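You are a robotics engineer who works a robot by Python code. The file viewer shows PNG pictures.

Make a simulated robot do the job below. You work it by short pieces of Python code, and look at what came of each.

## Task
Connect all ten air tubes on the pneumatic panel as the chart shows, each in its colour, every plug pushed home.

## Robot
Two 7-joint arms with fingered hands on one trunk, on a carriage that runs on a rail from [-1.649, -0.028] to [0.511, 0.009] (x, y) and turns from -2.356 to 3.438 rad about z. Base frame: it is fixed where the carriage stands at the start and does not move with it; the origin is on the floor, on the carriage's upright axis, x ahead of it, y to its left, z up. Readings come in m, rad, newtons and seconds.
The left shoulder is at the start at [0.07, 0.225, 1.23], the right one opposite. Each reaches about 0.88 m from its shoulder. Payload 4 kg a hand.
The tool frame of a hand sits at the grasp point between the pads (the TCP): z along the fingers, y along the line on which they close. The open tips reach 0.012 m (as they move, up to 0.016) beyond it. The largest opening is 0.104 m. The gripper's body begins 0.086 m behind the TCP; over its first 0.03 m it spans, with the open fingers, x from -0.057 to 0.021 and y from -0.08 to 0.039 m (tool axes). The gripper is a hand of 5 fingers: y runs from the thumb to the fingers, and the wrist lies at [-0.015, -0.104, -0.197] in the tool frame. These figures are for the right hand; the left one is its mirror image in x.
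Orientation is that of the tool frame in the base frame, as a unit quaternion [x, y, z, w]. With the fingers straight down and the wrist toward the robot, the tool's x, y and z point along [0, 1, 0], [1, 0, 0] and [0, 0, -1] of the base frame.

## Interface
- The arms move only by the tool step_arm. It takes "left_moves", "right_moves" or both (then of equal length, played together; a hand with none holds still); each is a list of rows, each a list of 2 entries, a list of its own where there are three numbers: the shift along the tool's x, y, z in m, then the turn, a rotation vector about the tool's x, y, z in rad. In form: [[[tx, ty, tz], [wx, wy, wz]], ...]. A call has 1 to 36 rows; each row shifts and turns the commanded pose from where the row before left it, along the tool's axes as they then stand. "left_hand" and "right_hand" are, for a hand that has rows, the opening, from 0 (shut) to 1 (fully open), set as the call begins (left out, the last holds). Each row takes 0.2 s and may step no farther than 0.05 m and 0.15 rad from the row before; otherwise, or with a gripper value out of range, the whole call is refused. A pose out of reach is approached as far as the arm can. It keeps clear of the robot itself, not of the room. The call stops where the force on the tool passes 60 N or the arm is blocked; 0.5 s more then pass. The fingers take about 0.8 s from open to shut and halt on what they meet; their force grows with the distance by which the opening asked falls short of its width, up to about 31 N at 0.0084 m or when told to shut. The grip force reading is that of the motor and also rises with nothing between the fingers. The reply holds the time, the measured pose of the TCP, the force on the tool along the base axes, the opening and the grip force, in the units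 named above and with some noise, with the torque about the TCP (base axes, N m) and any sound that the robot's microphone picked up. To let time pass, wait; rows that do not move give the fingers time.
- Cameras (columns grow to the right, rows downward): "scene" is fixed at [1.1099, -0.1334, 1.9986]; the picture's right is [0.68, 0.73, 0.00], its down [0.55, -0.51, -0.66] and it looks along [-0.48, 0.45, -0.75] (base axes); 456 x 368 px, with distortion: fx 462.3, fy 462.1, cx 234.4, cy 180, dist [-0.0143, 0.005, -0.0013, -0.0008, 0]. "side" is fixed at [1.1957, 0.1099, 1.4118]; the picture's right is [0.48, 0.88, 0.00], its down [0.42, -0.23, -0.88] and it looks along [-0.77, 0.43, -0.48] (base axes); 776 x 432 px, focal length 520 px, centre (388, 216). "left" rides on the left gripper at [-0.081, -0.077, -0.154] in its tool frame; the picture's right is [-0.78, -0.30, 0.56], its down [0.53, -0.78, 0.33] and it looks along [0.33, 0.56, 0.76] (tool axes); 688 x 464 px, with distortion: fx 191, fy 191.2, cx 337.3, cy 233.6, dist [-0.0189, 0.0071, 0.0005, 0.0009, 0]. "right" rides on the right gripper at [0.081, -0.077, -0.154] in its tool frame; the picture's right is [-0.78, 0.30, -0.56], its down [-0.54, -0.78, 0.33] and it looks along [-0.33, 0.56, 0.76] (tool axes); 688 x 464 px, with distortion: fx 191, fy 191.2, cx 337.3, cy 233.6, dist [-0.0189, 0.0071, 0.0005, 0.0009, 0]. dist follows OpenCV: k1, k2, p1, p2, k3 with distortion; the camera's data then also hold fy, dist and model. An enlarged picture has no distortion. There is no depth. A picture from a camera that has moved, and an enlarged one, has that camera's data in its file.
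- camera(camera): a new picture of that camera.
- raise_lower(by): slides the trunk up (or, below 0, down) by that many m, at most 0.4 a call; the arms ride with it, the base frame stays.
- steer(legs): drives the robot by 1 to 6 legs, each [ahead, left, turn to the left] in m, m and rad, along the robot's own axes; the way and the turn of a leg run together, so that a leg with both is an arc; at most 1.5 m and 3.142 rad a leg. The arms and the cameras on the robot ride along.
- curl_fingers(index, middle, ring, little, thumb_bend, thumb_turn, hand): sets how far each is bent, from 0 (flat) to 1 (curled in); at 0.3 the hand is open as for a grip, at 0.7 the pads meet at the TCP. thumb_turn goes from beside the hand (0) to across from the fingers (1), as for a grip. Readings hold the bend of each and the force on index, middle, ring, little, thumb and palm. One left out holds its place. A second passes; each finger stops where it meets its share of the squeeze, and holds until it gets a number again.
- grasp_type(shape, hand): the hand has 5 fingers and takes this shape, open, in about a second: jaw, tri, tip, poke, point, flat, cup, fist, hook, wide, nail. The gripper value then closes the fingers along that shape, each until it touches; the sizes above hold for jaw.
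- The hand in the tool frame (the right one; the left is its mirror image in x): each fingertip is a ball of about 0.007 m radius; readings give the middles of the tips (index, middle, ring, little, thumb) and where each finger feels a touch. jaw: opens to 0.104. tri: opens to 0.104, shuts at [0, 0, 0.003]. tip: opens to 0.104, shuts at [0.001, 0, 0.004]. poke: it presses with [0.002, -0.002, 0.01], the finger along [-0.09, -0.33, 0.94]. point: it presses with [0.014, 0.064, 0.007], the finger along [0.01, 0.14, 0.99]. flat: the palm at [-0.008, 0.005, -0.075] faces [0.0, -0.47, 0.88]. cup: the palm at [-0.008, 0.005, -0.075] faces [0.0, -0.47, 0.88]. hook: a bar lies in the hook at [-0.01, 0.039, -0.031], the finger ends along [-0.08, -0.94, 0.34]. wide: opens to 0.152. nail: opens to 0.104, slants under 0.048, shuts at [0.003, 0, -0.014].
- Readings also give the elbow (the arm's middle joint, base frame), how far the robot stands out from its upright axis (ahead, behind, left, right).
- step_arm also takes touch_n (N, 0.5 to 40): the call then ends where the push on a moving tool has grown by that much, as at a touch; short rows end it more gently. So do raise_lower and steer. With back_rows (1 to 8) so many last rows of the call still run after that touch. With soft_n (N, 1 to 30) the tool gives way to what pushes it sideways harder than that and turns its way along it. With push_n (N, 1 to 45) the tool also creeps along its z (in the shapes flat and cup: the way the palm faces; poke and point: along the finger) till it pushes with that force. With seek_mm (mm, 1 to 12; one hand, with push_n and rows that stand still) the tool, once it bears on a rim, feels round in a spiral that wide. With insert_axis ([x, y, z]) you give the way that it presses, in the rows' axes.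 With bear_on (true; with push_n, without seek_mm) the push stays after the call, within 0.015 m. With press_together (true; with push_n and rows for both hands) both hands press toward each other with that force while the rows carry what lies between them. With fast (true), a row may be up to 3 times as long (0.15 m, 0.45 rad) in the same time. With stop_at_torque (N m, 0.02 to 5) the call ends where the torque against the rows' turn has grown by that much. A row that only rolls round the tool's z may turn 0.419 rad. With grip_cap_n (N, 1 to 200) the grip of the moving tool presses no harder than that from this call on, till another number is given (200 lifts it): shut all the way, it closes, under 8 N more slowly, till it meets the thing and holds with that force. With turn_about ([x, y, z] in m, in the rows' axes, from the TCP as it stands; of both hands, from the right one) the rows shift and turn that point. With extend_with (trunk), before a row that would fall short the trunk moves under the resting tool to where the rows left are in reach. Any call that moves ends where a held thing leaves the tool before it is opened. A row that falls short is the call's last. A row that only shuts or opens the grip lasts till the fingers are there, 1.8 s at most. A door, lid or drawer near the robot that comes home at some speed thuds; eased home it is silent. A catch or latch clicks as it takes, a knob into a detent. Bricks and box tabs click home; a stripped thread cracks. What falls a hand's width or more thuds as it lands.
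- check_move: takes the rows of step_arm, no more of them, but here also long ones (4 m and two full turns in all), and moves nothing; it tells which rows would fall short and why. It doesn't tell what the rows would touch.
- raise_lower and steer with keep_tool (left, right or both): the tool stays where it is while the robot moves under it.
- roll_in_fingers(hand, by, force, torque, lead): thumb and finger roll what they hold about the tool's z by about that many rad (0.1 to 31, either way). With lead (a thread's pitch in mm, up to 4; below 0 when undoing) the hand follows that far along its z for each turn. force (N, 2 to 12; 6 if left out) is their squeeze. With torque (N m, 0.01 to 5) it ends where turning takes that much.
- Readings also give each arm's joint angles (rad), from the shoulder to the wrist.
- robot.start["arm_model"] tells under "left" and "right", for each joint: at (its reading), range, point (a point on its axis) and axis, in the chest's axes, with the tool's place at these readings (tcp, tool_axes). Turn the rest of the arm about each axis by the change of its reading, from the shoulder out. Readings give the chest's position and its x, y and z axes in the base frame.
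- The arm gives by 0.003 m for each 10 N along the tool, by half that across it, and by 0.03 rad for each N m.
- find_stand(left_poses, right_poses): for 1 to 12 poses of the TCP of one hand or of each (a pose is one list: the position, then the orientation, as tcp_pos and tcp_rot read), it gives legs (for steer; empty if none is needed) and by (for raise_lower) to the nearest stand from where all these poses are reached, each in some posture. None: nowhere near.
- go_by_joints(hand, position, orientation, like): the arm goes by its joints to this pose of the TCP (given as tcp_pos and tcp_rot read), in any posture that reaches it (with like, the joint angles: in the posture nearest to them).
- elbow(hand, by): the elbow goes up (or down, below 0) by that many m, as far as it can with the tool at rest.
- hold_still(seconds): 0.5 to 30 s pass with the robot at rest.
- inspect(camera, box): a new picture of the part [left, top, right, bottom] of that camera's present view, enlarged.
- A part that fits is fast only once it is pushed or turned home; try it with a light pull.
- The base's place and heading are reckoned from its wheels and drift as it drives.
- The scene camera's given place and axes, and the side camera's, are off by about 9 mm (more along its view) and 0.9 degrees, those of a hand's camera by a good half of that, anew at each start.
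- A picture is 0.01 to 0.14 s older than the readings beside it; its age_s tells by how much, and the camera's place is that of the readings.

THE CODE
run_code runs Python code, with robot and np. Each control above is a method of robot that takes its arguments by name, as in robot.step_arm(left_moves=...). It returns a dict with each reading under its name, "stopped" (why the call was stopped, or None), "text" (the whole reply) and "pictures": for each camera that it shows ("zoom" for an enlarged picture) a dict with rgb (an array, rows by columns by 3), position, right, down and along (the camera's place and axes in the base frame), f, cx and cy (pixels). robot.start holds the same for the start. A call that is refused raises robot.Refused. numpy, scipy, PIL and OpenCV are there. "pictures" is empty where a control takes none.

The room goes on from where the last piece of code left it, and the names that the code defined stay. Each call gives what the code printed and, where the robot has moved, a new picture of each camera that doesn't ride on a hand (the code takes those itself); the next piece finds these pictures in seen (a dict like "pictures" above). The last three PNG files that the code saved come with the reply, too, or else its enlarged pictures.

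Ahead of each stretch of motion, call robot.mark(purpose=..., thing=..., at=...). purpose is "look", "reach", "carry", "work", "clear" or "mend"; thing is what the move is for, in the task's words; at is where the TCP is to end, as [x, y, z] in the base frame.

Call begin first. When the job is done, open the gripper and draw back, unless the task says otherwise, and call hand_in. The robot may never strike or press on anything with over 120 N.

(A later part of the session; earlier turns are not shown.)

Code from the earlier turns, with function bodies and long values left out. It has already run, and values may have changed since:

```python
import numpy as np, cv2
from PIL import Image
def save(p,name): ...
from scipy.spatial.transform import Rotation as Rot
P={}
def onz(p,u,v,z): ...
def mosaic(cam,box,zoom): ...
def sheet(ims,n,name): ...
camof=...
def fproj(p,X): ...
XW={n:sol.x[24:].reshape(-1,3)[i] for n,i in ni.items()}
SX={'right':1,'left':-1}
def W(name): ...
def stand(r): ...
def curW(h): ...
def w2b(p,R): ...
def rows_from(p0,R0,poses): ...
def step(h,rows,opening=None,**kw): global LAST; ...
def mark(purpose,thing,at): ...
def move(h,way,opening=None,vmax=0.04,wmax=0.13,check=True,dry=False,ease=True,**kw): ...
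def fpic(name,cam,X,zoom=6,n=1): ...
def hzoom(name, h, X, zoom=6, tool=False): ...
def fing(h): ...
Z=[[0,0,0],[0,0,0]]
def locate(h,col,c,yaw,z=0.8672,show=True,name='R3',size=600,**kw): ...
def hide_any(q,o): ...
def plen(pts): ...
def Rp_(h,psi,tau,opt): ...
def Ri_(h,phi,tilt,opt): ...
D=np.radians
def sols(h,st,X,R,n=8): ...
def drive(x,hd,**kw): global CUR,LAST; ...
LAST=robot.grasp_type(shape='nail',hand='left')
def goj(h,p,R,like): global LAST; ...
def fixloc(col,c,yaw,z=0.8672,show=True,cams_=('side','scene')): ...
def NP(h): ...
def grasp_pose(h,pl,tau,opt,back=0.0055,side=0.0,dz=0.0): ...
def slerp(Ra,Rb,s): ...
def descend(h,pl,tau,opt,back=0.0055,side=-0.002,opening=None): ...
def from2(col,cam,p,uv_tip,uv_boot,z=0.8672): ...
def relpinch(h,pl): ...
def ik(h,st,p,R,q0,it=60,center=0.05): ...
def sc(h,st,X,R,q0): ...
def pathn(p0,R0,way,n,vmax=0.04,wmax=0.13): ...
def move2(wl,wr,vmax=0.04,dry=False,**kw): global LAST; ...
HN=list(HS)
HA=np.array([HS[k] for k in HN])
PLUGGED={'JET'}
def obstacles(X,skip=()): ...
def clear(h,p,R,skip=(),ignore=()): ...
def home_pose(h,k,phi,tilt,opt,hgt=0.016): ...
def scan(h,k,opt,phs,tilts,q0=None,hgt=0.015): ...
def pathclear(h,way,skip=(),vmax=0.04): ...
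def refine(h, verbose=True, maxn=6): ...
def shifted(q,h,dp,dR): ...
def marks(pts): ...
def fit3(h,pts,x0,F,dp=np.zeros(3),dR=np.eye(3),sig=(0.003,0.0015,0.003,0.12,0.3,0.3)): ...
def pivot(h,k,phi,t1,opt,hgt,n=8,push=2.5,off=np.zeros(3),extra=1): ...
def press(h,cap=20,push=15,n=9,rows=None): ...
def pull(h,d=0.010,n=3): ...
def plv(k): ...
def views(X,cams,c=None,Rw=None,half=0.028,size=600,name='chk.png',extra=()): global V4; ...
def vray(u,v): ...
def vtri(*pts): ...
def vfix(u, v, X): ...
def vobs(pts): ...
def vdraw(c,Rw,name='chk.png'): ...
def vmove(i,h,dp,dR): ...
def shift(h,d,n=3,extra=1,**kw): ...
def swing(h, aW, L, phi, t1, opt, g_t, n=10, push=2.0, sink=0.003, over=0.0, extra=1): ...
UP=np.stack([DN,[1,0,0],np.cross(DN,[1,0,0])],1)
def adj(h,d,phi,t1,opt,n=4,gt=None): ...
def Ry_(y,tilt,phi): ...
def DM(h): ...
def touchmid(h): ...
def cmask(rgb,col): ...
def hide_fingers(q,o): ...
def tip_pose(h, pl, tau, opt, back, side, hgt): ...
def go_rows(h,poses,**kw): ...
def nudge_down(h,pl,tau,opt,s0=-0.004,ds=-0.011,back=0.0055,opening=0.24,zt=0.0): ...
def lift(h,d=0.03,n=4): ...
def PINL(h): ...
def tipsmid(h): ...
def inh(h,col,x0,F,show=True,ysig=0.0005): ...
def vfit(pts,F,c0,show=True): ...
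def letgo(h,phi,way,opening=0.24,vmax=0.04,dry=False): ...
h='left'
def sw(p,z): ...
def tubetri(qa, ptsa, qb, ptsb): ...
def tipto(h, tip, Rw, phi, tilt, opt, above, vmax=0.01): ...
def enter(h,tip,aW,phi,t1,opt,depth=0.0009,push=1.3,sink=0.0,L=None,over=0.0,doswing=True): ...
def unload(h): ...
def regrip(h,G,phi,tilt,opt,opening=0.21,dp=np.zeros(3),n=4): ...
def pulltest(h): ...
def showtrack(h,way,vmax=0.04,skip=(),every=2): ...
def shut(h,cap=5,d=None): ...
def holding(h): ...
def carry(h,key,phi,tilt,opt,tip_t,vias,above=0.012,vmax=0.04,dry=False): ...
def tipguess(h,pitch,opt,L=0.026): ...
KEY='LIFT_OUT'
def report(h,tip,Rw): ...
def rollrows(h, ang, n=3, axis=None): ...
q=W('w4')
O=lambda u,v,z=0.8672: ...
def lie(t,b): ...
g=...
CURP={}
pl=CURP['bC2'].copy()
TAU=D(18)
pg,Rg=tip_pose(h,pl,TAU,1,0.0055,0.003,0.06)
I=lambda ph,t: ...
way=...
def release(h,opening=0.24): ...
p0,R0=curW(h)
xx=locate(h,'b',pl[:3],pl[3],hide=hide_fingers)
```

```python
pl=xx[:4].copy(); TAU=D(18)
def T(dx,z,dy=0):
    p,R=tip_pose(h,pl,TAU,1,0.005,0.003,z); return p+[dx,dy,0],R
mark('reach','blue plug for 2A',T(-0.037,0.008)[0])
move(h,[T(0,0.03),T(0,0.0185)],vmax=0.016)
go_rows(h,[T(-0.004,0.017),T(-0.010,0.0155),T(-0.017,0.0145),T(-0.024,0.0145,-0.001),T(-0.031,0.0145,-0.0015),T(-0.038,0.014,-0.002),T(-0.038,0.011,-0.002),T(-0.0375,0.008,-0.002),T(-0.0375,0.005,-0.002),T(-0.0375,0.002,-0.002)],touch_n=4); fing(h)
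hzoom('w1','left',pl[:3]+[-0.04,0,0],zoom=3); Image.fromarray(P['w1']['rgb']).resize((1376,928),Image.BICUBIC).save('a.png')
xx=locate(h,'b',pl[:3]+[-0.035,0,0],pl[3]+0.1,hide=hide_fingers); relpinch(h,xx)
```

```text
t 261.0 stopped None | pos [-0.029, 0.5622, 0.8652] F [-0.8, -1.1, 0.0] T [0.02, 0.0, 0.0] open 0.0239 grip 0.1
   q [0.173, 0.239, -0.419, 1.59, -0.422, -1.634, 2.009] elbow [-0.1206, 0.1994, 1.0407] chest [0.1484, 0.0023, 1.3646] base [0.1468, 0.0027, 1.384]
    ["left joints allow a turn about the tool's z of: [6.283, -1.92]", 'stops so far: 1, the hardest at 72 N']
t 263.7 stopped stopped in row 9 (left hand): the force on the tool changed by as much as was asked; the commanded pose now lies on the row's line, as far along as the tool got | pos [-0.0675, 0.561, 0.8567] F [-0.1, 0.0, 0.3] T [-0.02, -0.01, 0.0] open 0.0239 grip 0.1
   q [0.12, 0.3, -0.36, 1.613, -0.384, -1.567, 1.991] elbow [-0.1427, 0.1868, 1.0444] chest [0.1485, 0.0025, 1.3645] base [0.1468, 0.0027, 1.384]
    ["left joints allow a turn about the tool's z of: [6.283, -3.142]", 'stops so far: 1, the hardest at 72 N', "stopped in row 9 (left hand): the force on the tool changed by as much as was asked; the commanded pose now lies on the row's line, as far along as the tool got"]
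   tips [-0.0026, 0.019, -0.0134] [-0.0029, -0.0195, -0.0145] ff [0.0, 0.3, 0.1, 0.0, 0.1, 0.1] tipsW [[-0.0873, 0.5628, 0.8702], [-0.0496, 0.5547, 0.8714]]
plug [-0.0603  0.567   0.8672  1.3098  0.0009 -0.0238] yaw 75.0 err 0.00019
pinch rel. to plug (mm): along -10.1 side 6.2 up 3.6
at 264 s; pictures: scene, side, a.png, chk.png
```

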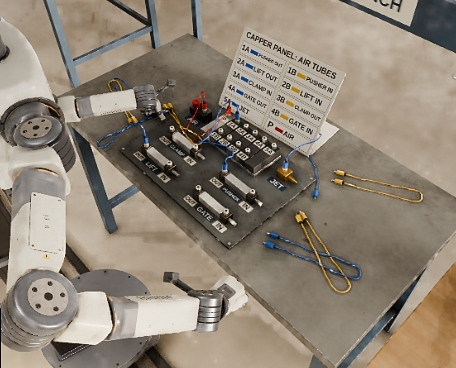

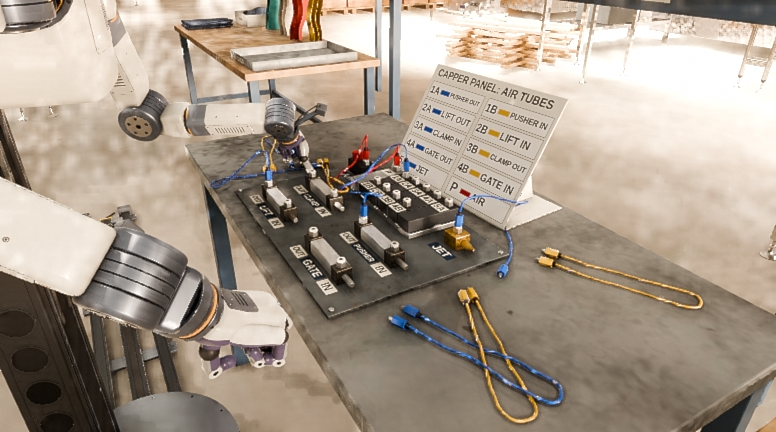

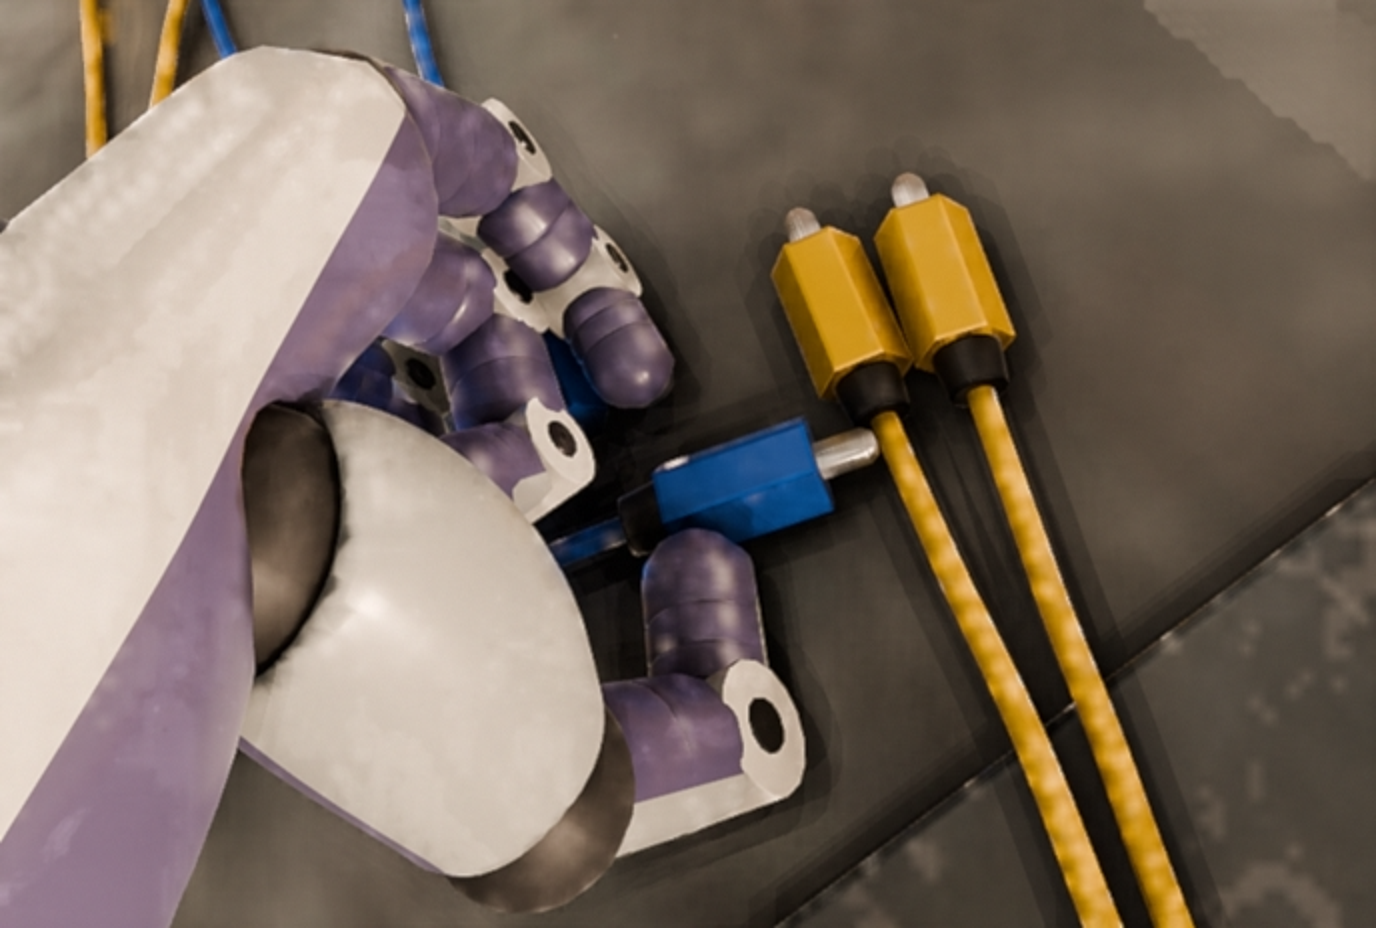

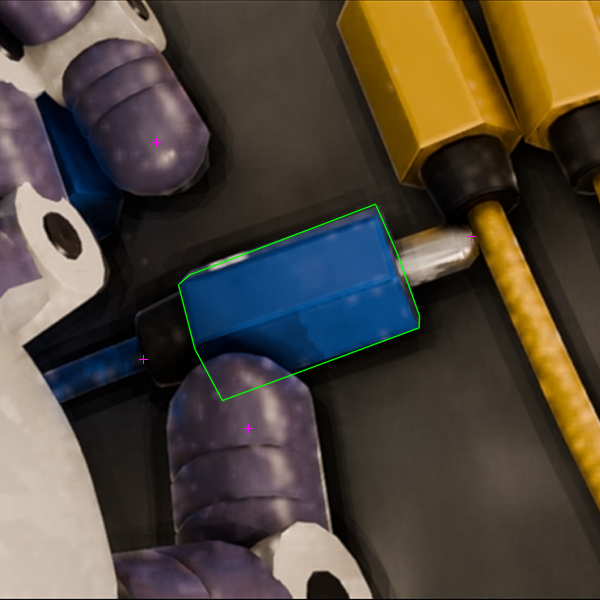

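```python
pl=xx[:4].copy(); TAU=D(7)
T=lambda s,z:tip_pose(h,np.r_[pl[:3],D(76.5)],TAU,1,0.0058,s,z)
go_rows(h,[(T(0.0045,0.012)[0],slerp(curW(h)[1],T(0,0)[1],0.55)),T(0.003,0.0115)])
go_rows(h,[T(0.0025,0.008),T(0.0025,0.005),T(0.0025,0.002)],touch_n=4); fing(h)
xx=locate(h,'b',pl[:3],pl[3],hide=hide_fingers); relpinch(h,xx)
```

```text
t 264.6 stopped None | pos [-0.0632, 0.5631, 0.8573] F [-0.3, 0.4, -0.2] T [-0.01, 0.0, 0.01] open 0.0239 grip 0.1
   q [0.23, 0.271, -0.365, 1.517, -0.319, -1.7, 1.833] elbow [-0.1251, 0.2207, 1.0492] chest [0.1485, 0.0021, 1.3646] base [0.1468, 0.0027, 1.384]
    ["left joints allow a turn about the tool's z of: [2.094, -2.094]", 'stops so far: 1, the hardest at 72 N']
t 265.7 stopped stopped in row 3 (left hand): the force on the tool changed by as much as was asked; the commanded pose now lies on the row's line, as far along as the tool got | pos [-0.064, 0.5627, 0.8528] F [0.1, 0.6, 0.7] T [-0.02, 0.01, 0.0] open 0.0239 grip 0.0
   q [0.227, 0.269, -0.363, 1.506, -0.323, -1.688, 1.836] elbow [-0.1251, 0.2171, 1.0503] chest [0.1485, 0.0024, 1.3645] base [0.1468, 0.0027, 1.384]
    ["left joints allow a turn about the tool's z of: [2.094, -2.094]", 'stops so far: 1, the hardest at 72 N', "stopped in row 3 (left hand): the force on the tool changed by as much as was asked; the commanded pose now lies on the row's line, as far along as the tool got"]
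   tips [-0.0026, 0.019, -0.0134] [-0.0029, -0.0195, -0.0145] ff [0.1, 0.0, 0.0, 0.0, 0.1, 0.1] tipsW [[-0.0831, 0.5675, 0.8663], [-0.0457, 0.5587, 0.8676]]
plug [-0.059   0.5687  0.8672  1.3528  0.0004 -0.0252] yaw 77.5 err 0.00025
pinch rel. to plug (mm): along -6.6 side 3.9 up -0.2
at 266 s; pictures: scene, side, chk.png
```

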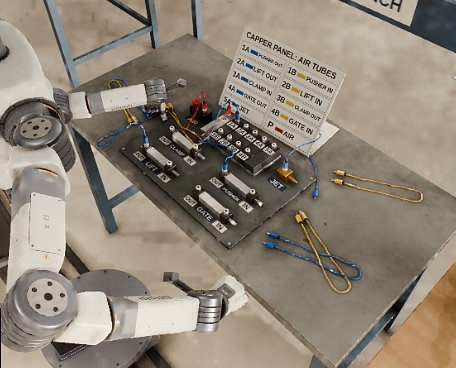

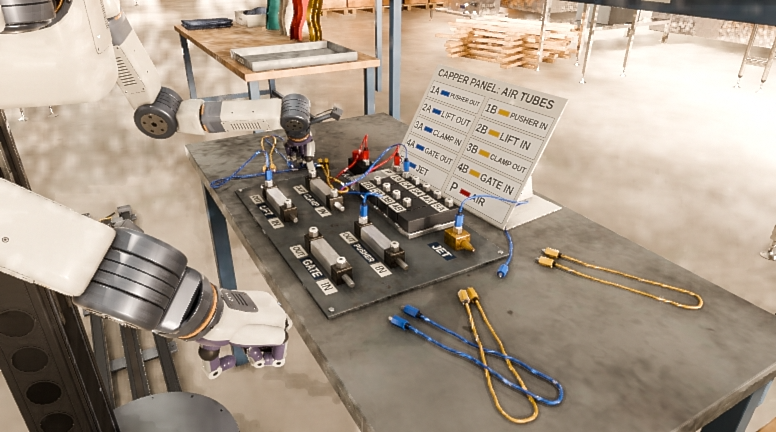

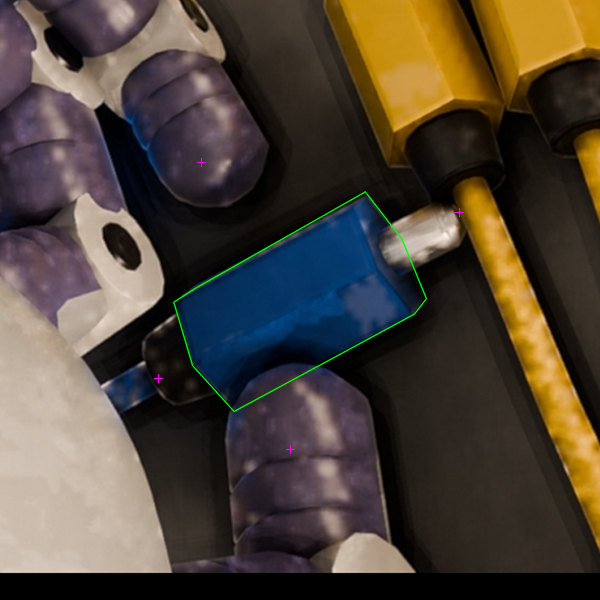

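```python
def scan2(h,k,opt,phs,tilts,hgt=0.012,top=3):
    for ph in phs:
        for t in tilts:
            p,R=home_pose(h,k,D(ph),D(t),opt,hgt); X=(HA[:,:3]*[SX[h],1,1])@R.T+p; ob=obstacles(X,(k,))
            r=sorted([(round(float((d-HA[:,3]).min())*1000,1),HN[(d-HA[:,3]).argmin()],kk) for kk,d in ob.items()])[:top]
            print(k,ph,t,r)
scan2(h,'2A',1,[120,125,130],[68,74,80])
scan2(h,'3A',1,[116,120,124],[68,74,80])
```

```text
2A 120 68 [(8.3, 'i_dip', 'p3A'), (8.9, 't_ip', 'p1A'), (9.8, 'cam', 'CLAMP')]
2A 120 74 [(-3.5, 'cam', 'CLAMP'), (7.7, 'i_mid', 'p3A'), (8.9, 'cam', 'panel')]
2A 120 80 [(-8.5, 'cam', 'panel'), (-7.7, 'cam', 'CLAMP'), (-0.5, 'cam', 'table')]
2A 125 68 [(9.1, 'i_dip', 'p3A'), (12.2, 't_ip', 'p1A'), (16.1, 't_meta', 'p2B')]
2A 125 74 [(7.7, 'i_mid', 'p3A'), (8.9, 'cam', 'panel'), (9.7, 't_meta', 'p2B')]
2A 125 80 [(-8.5, 'cam', 'panel'), (-0.5, 'cam', 'table'), (3.2, 't_meta', 'p2B')]
2A 130 68 [(9.6, 'i_mid', 'p3A'), (15.5, 't_ip', 'p1A'), (16.8, 't_meta', 'p2B')]
2A 130 74 [(7.7, 'i_mid', 'p3A'), (8.9, 'cam', 'panel'), (10.6, 't_meta', 'p2B')]
2A 130 80 [(-8.5, 'cam', 'panel'), (-0.5, 'cam', 'table'), (4.4, 't_meta', 'p2B')]
3A 116 68 [(7.9, 'i_dip', 'p4A'), (12.7, 't_ip', 'p2A'), (16.1, 't_meta', 'p3B')]
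3A 116 74 [(7.2, 'i_dip', 'p4A'), (8.9, 'cam', 'panel'), (9.6, 't_meta', 'p3B')]
3A 116 80 [(-8.5, 'cam', 'panel'), (-0.5, 'cam', 'table'), (3.1, 't_meta', 'p3B')]
3A 120 68 [(8.3, 'i_dip', 'p4A'), (8.5, 'cam', 'pPUSHER_OUT'), (9.6, 'cam', 'PUSHER')]
3A 120 74 [(5.5, 'cam', 'PUSHER'), (7.6, 'i_mid', 'p4A'), (8.9, 'cam', 'panel')]
3A 120 80 [(-8.5, 'cam', 'panel'), (-0.5, 'cam', 'table'), (3.1, 't_meta', 'p3B')]
3A 124 68 [(-4.6, 'cam', 'pPUSHER_OUT'), (0.3, 'cam', 'PUSHER'), (8.9, 'i_dip', 'p4A')]
3A 124 74 [(-7.5, 'cam', 'PUSHER'), (-2.9, 'cam', 'pPUSHER_OUT'), (7.6, 'i_mid', 'p4A')]
3A 124 80 [(-8.5, 'cam', 'panel'), (-7.2, 'wrist', 'pPUSHER_OUT'), (-4.8, 'cam', 'PUSHER')]
at 266 s; pictures: none, as the robot has not moved
```

```python
aa=np.array([np.cos(xx[3]),np.sin(xx[3]),0])
shut(h,5)
KEY='2A'; PHI=D(128); TILT=D(62); FL=Rp_(h,0,TAU,1).T
mark('carry','blue plug to 2A',XW[KEY]+[0,0,0.03])
p0,R0=curW(h); go_rows(h,[(p0+[0,0,0.004]-aa*0.001,R0),(p0+[0,0,0.013]-aa*0.004,R0),(p0+[0,0,0.028]-aa*0.006,R0)]); fing(h)
if holding(h):
    vs=[(-0.03,0.555,0.96,245,0),(0.05,0.575,1.02,205,18),(0.17,0.64,1.04,160,42)]
    carry(h,KEY,PHI,TILT,1,tipguess(h,3,1),vs,above=0.009,vmax=0.035)
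    views(XW[KEY]+[0,0,0.016],['left','side'],half=0.03,size=800)
```

```text
t 268.4 stopped None | pos [-0.0632, 0.5626, 0.8524] F [1.1, -1.8, 2.4] T [0.02, -0.03, -0.04] open 0.0112 grip 5.1
   q [0.23, 0.267, -0.367, 1.501, -0.326, -1.691, 1.834] elbow [-0.1235, 0.2207, 1.0471] chest [0.1488, 0.0018, 1.3646] base [0.1468, 0.0027, 1.384]
    ['left_touch: [[-0.0036, 0.0065, -0.0137], -, -, -, [-0.0029, -0.0087, -0.0137]]', "left joints allow a turn about the tool's z of: [2.094, -2.094]", 'stops so far: 1, the hardest at 72 N']
   tips [-0.0038, 0.0121, -0.0139] [-0.003, -0.0137, -0.0152] ff [5.4, 0.2, 0.0, 0.0, 6.6, 0.1] tipsW [[-0.0753, 0.567, 0.8667], [-0.0504, 0.5601, 0.8679]]
t 269.4 stopped None | pos [-0.0649, 0.5559, 0.8801] F [0.1, -1.4, 0.0] T [-0.02, 0.01, 0.04] open 0.0106 grip 4.7
   q [0.216, 0.281, -0.351, 1.602, -0.325, -1.768, 1.796] elbow [-0.1286, 0.2146, 1.0488] chest [0.1485, 0.0022, 1.3646] base [0.1468, 0.0027, 1.384]
    ['left_touch: [[-0.0038, 0.0079, -0.0142], -, -, -, [-0.0028, -0.0081, -0.0127]]', "left joints allow a turn about the tool's z of: [2.094, -2.269]", 'stops so far: 1, the hardest at 72 N']
   tips [-0.0038, 0.0121, -0.0139] [-0.0033, -0.0137, -0.0145] ff [4.6, 0.0, 0.0, 0.0, 4.2, 0.1] tipsW [[-0.077, 0.5603, 0.8944], [-0.052, 0.5537, 0.8949]]
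path clear (0.0049, 't_ip', 'p1A', 22)
t 274.6 stopped None | pos [0.2314, 0.7266, 0.9524] F [-0.7, -0.4, -0.7] T [-0.02, -0.01, 0.02] open 0.0106 grip 4.9
   q [0.836, 0.045, -1.246, 0.948, -0.438, -0.965, 0.326] elbow [-0.0103, 0.3626, 1.143] chest [0.1488, 0.0024, 1.3648] base [0.1468, 0.0027, 1.384]
    ['left_touch: [[-0.0043, 0.0076, -0.0146], -, -, -, [-0.0032, -0.0085, -0.0129]]', "left joints allow a turn about the tool's z of: [1.222, -0.698]", 'stops so far: 1, the hardest at 72 N']
   tips [-0.0038, 0.0121, -0.0139] [-0.0033, -0.0137, -0.0145] ff [4.0, 0.1, 0.0, 0.0, 4.0, 0.1] tipsW [[0.2486, 0.7227, 0.9556], [0.2285, 0.7066, 0.9562]]
at 275 s; pictures: scene, side, chk.png
```

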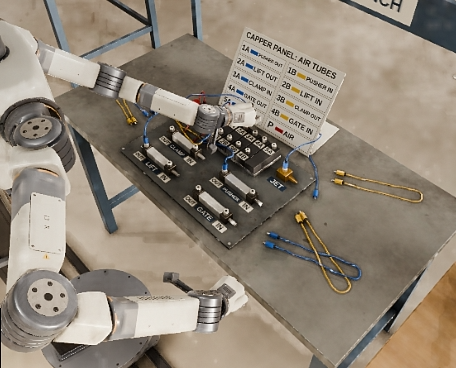

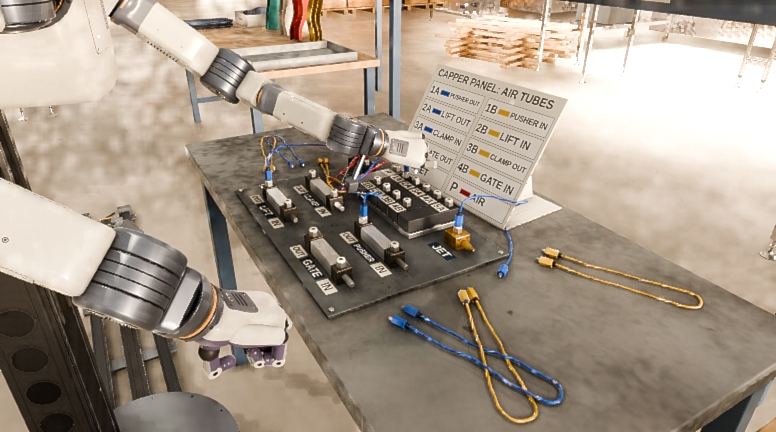

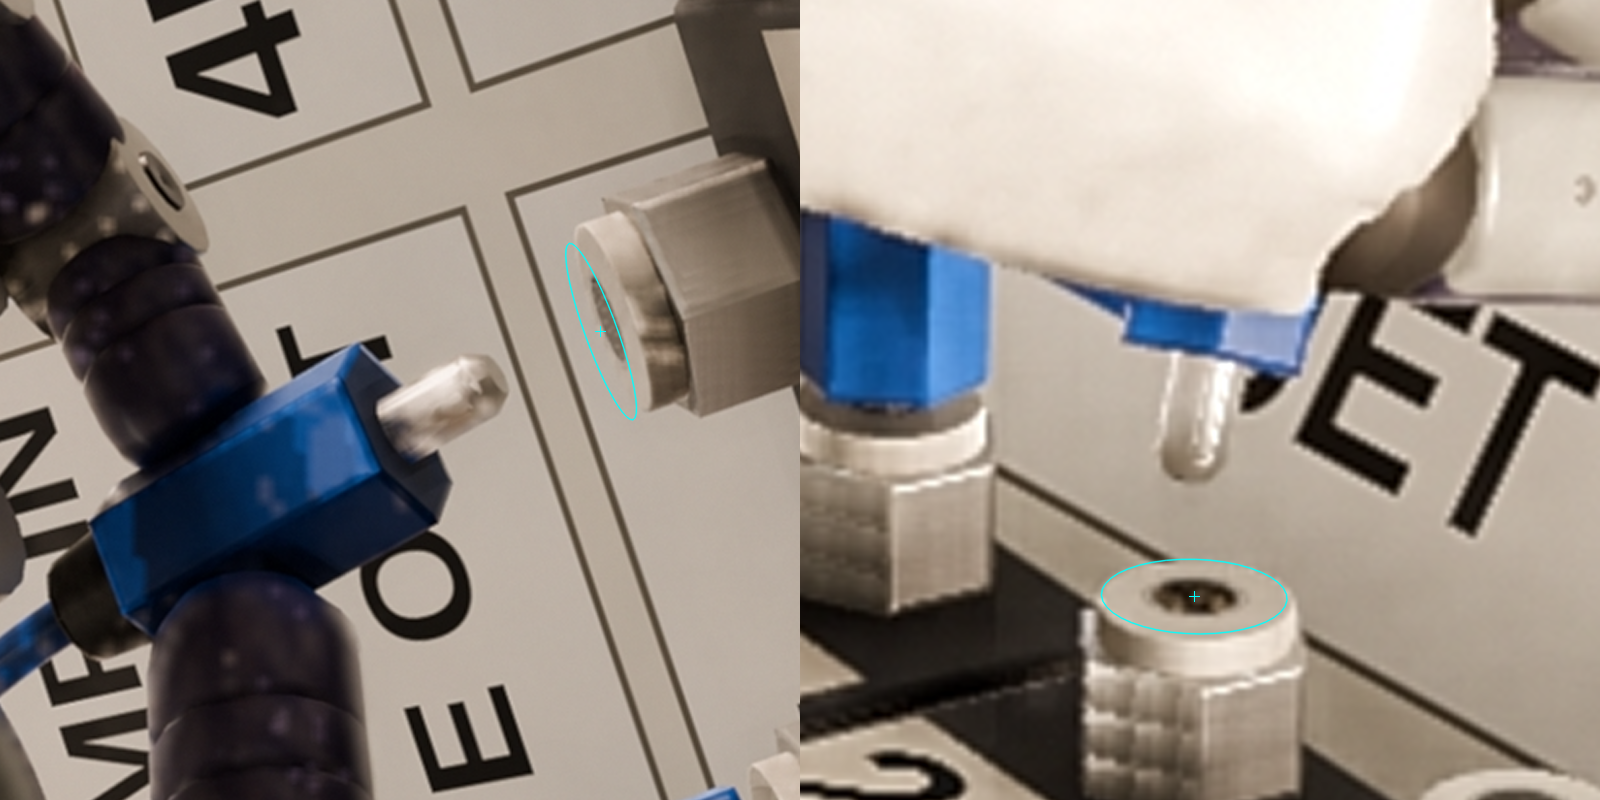

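```python
vfix(609,318,XW[KEY]); vfix(1196,597,XW[KEY]); p,R=curW(h)
F0=R@Rp_(h,0,D(3),1).T
cW,Rw,tip=vfit([('tip',497,378),('tip',1193,472),('front',360,343),('front',343,375),('front',380,473),('front',437,524),('front',452,485),('rear',90,520),('rear',128,613),('front',1125,340),('front',1218,352),('front',1298,375)],F0,p+R@touchmid(h)+F0[:,0]*0.005)
report(h,tip,Rw)
def seats(keys,cam='side',name='seat.png',half=0.016,size=380):
    ims=[]
    for k in keys:
        X=XW[k]+[0,0,0.004]; qq=fpic('Vs',cam,X) if cam in('side','scene') else hzoom('Vs',cam,X)
        rr=half*qq['f']/((X-qq['position'])@qq['along']); u,v=fproj(qq,X)[0]; s=size/(2*rr); M=np.array([[s,0,size/2-s*u],[0,s,size/2-s*v]])
        im=cv2.warpAffine(qq['rgb'],M,(size,size),flags=cv2.INTER_CUBIC); cv2.putText(im,k,(5,22),cv2.FONT_HERSHEY_SIMPLEX,0.7,(0,255,0),2); ims.append(im)
    sheet(ims,min(5,len(ims)),name)
seats(['JET','P','AIR','1A','PUSHER_OUT','LIFT_OUT'])
```

```text
res [[0.1, -0.1], [-0.1, 0.3], [-0.1, -0.3], [-0.4, 0.1], [-0.0, 0.1], [0.3, 0.4], [0.4, 0.1], [-0.1, -0.1], [-0.3, 0.2], [-0.1, -0.1], [0.2, 0.2], [0.6, -0.0]]
tip-port [-1.5  0.2  9.3] a [ 0.249 -0.359 -0.9  ] lean 25.9
L 0.0253 pinch off axis [ 0.0005 -0.0009  0.0005] a_t [-0.999 -0.029  0.038] pitch 2.2 corner in tool [-0.04  0.98 -0.17]
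at 275 s; pictures: chk.png, seat.png
```

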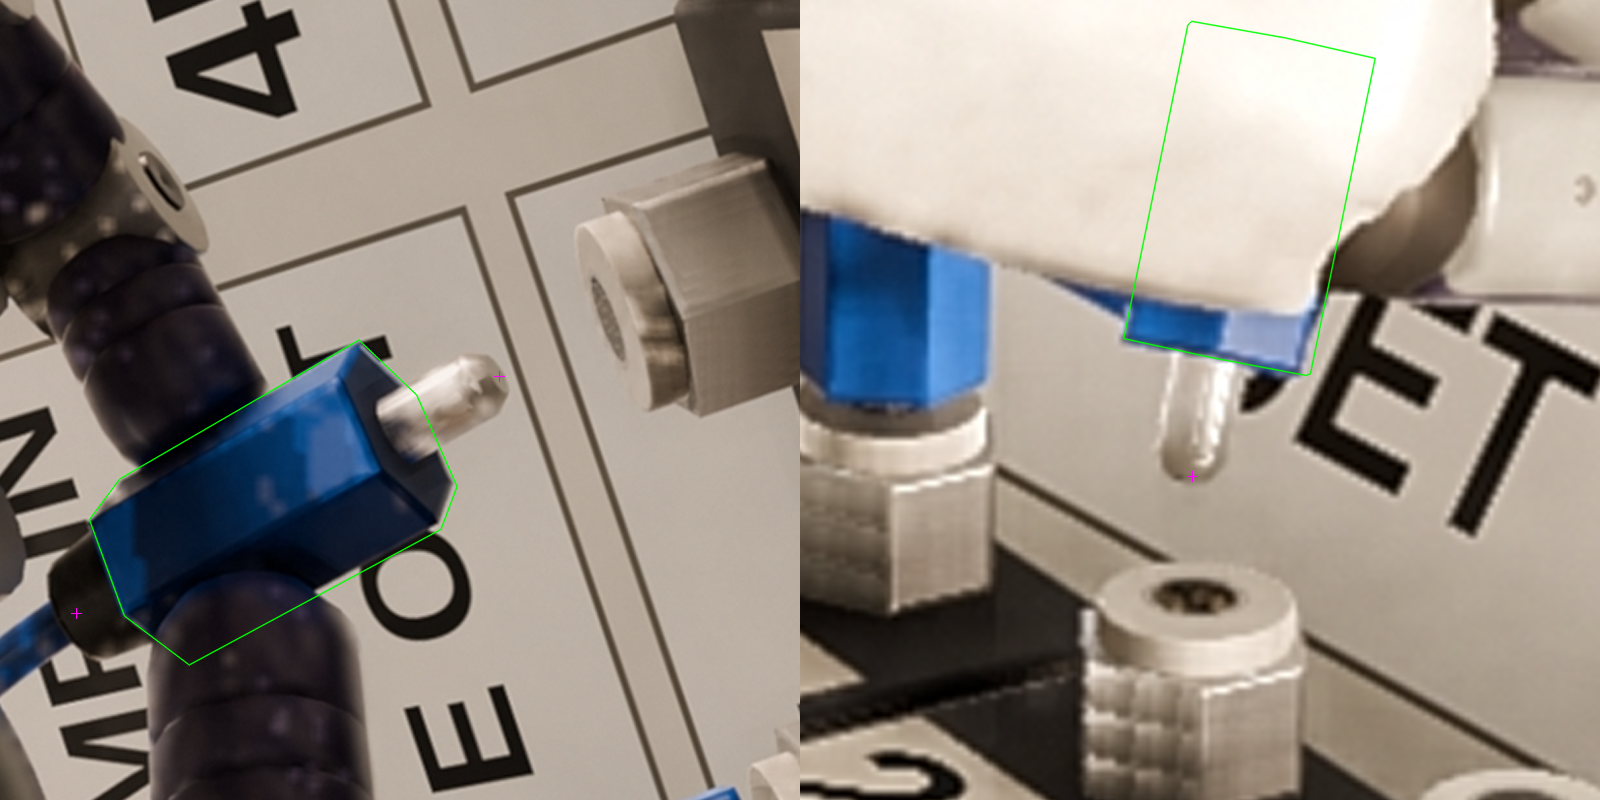

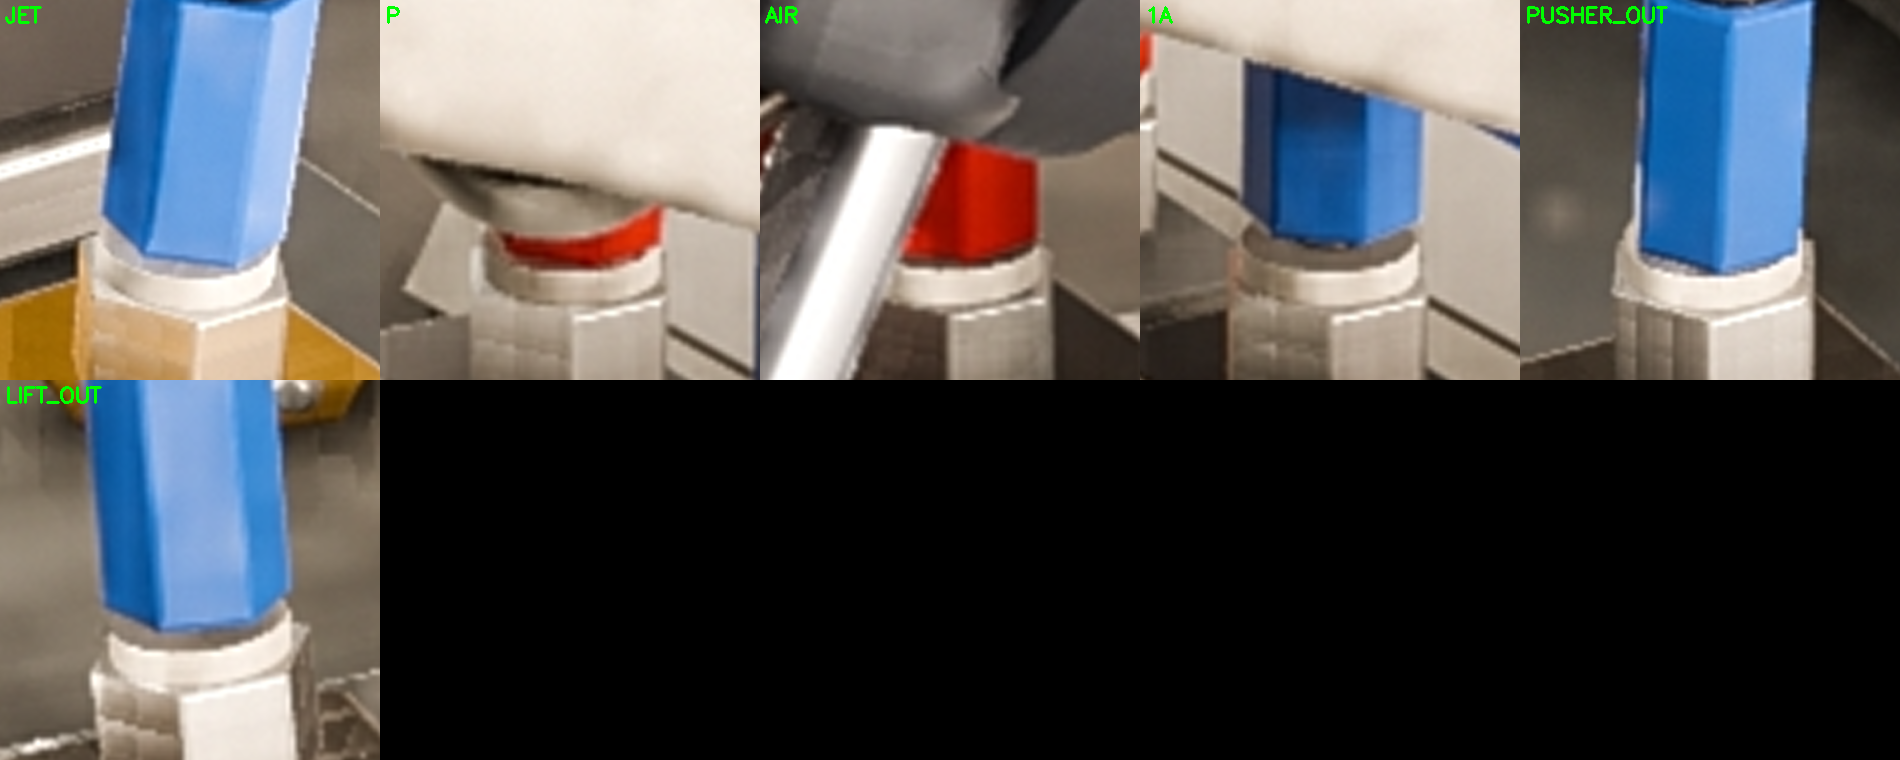

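```python
enter(h,tip,Rw[:,0],PHI,D(76),1,push=1.5,over=D(1.5))
views(XW[KEY]+[0,0,0.014],['left','side'],XW[KEY]+[0,0,0.0195],UP,half=0.027,size=700)
```

```text
t 275.7 stopped None | pos [0.2331, 0.7273, 0.9422] F [0.0, 0.8, 2.0] T [0.01, -0.02, 0.04] open 0.0106 grip 4.7
   q [0.831, 0.028, -1.25, 0.904, -0.459, -0.946, 0.353] elbow [-0.0059, 0.364, 1.1392] chest [0.1485, 0.0023, 1.3648] base [0.1468, 0.0027, 1.384]
    ['left_touch: [[-0.0043, 0.0064, -0.0155], -, -, -, [-0.0032, -0.0072, -0.0141]]', "left joints allow a turn about the tool's z of: [1.222, -0.698]", 'stops so far: 1, the hardest at 72 N']
clear (0.0025, 't_ip', 'p1A')
t 277.6 stopped None | pos [0.2392, 0.7177, 0.947] F [-0.3, -0.5, 1.3] T [-0.01, -0.01, 0.01] open 0.0105 grip 4.9
   q [0.813, -0.052, -1.356, 0.777, -0.698, -1.037, 0.452] elbow [0.0217, 0.3507, 1.135] chest [0.1485, 0.0024, 1.3648] base [0.1468, 0.0027, 1.384]
    ['left_touch: [[-0.0031, 0.0076, -0.0148], -, -, -, [-0.0022, -0.008, -0.0143]]', "left joints allow a turn about the tool's z of: [1.047, -0.349]", 'stops so far: 1, the hardest at 72 N']
   tips [-0.0038, 0.0121, -0.0139] [-0.0032, -0.014, -0.0159] ff [3.9, 0.0, 0.0, 0.1, 3.4, 0.0] tipsW [[0.2567, 0.7136, 0.9466], [0.2372, 0.6961, 0.9478]]
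pinch rel port [ 0.0007 -0.0008  0.0237]
at 278 s; pictures: scene, side, chk.png
```

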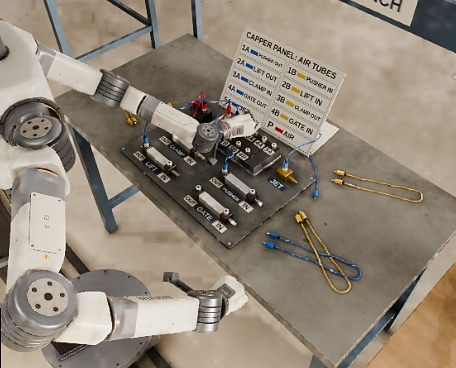

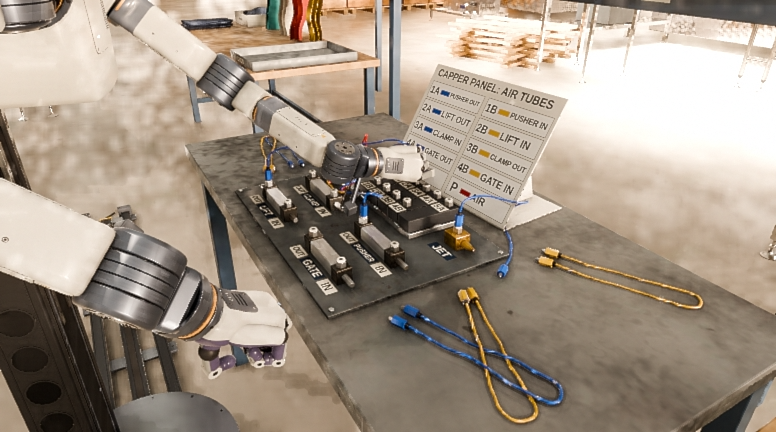

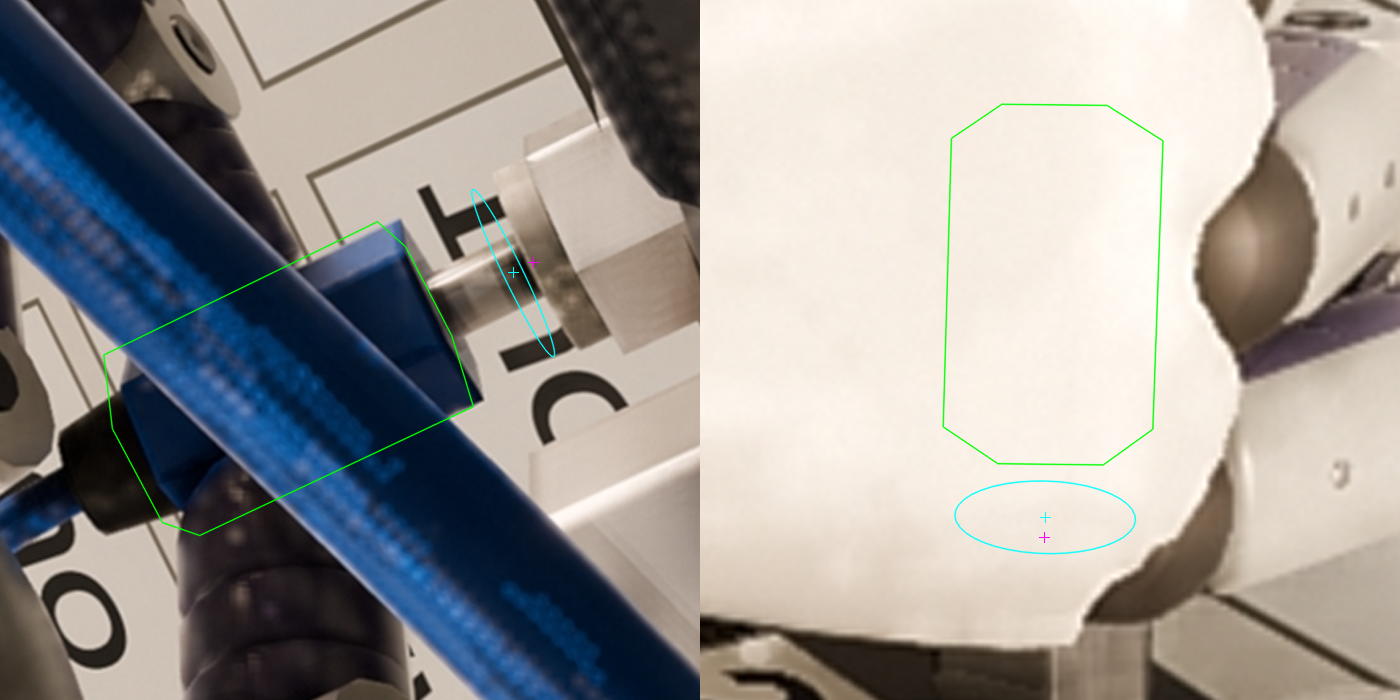

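```python
def press2(h,phi,t1,opt,roll=D(3),cap=25,push=19,n=10,d=np.zeros(3)):
    gt=touchmid(h); p0,R0=curW(h); g0=p0+R0@gt; R1=Ri_(h,phi,t1,opt); y=R1[:,1]; ax=np.cross([0,0,1.],-y); poses=[]
    for i in range(1,n+1):
        s=min(1,i/3); r=np.clip((i-2)/4,0,1); R=slerp(R0,R1,s); p=g0+s*np.array(d)-R@gt; Q=Rot.from_rotvec(ax*roll*r).as_matrix()
        poses.append((XW[KEY]+Q@(p-XW[KEY]),Q@R))
    print('clear at home',clear(h,poses[-1][0]-[0,0,0.011],poses[-1][1],skip=(KEY,)))
    return press(h,cap,push,rows=rows_from(p0,R0,poses))
def pulltest(h,to=2.5):
    R=curW(h)[1]; c=abs(R[2,2]); k=(2050-900*min(1,c/0.5)**2*0.75) if h=='left' else (1900-900*min(1,c/0.5)**2*0.75)
    pull(h,(max(LAST[h+'_wrist_force'][2],0)+to)/k,3)
    for _ in range(2):
        f=LAST[h+'_wrist_force'][2]
        if f>-1.8: pull(h,min(0.004,(f+3)/k),1)
    return LAST[h+'_wrist_force'][2]<-1.5
ok=press2(h,PHI,D(73.5),1); print(ok)
if ok and pulltest(h): PLUGGED.add(KEY)
views(XW[KEY]+[0,0,0.012],['left'],XW[KEY]+[0,0,0.012],UP,half=0.027,size=600)
```

```text
clear at home (0.0068, 'cam', 'panel')
t 280.2 stopped None | pos [0.2387, 0.7186, 0.9339] F [-1.4, 4.0, 16.7] T [-0.16, -0.17, 0.05] open 0.0075 grip 25.3
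   q [0.803, -0.066, -1.353, 0.721, -0.749, -0.993, 0.578] elbow [0.0259, 0.3475, 1.133] chest [0.1469, -0.0006, 1.3645] base [0.1468, 0.0027, 1.386]
    ['left_touch: [[-0.0027, 0.0072, -0.0135], -, -, -, [-0.0017, -0.007, -0.0139]]', "left joints allow a turn about the tool's z of: [1.222, -0.349]", 'heard: snap', 'stops so far: 1, the hardest at 72 N']
   tips [-0.0022, 0.0096, -0.014] [-0.0001, -0.0114, -0.0163] ff [21.8, 0.0, 0.1, 0.1, 21.2, 0.0] tipsW [[0.2539, 0.7132, 0.9364], [0.2382, 0.6989, 0.9378]]
moved [ -0.5   0.9 -13.1]
True
t 281.3 stopped None | pos [0.2373, 0.717, 0.9367] F [0.3, 5.3, 2.5] T [0.01, -0.03, 0.06] open 0.0071 grip 25.1
   q [0.84, -0.042, -1.45, 0.761, -0.653, -1.035, 0.588] elbow [0.0173, 0.3554, 1.1419] chest [0.1492, 0.0027, 1.3652] base [0.1468, 0.0027, 1.384]
    ['left_touch: [[-0.005, 0.006, -0.0146], -, -, -, [-0.0036, -0.0069, -0.0143]]', "left joints allow a turn about the tool's z of: [1.222, -0.349]", 'stops so far: 1, the hardest at 72 N']
moved [-1.4 -1.6  2.8]
t 282.0 stopped None | pos [0.2374, 0.7165, 0.9379] F [1.3, 3.6, -4.1] T [0.08, 0.08, 0.05] open 0.0068 grip 25.2
   q [0.84, -0.035, -1.447, 0.778, -0.646, -1.04, 0.576] elbow [0.0182, 0.3552, 1.1408] chest [0.1484, 0.0038, 1.3665] base [0.1468, 0.0027, 1.384]
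    ['left_touch: [[-0.0041, 0.0059, -0.0147], -, -, -, [-0.0042, -0.0072, -0.0137]]', "left joints allow a turn about the tool's z of: [1.222, -0.349]", 'stops so far: 1, the hardest at 72 N']
moved [ 0.1 -0.5  1.2]
at 282 s; pictures: scene, side, chk.png
```

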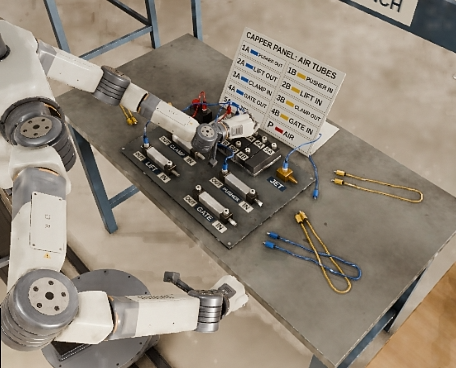

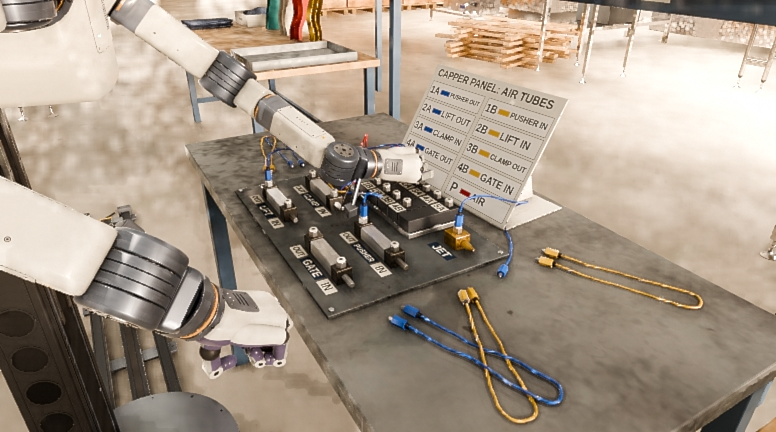

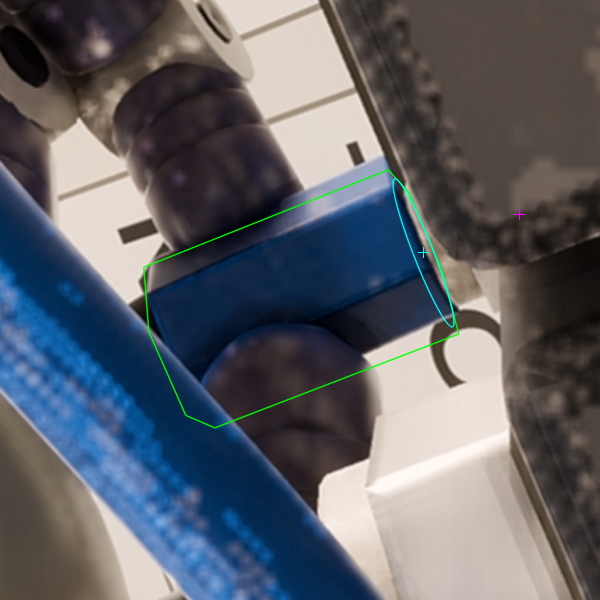

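```python
import inspect as _i
P['ms']=mosaic('scene',[0,0,456,368],3); camof['ms']='scene'; save(P['ms'],'ms.png')
P['md']=mosaic('side',[150,40,700,400],3); camof['md']='side'; save(P['md'],'md.png')
r=robot.camera(camera='left'); save(r['pictures']['left'],'l.png')
```

```text
at 282 s; pictures: ms.png, md.png, l.png
```

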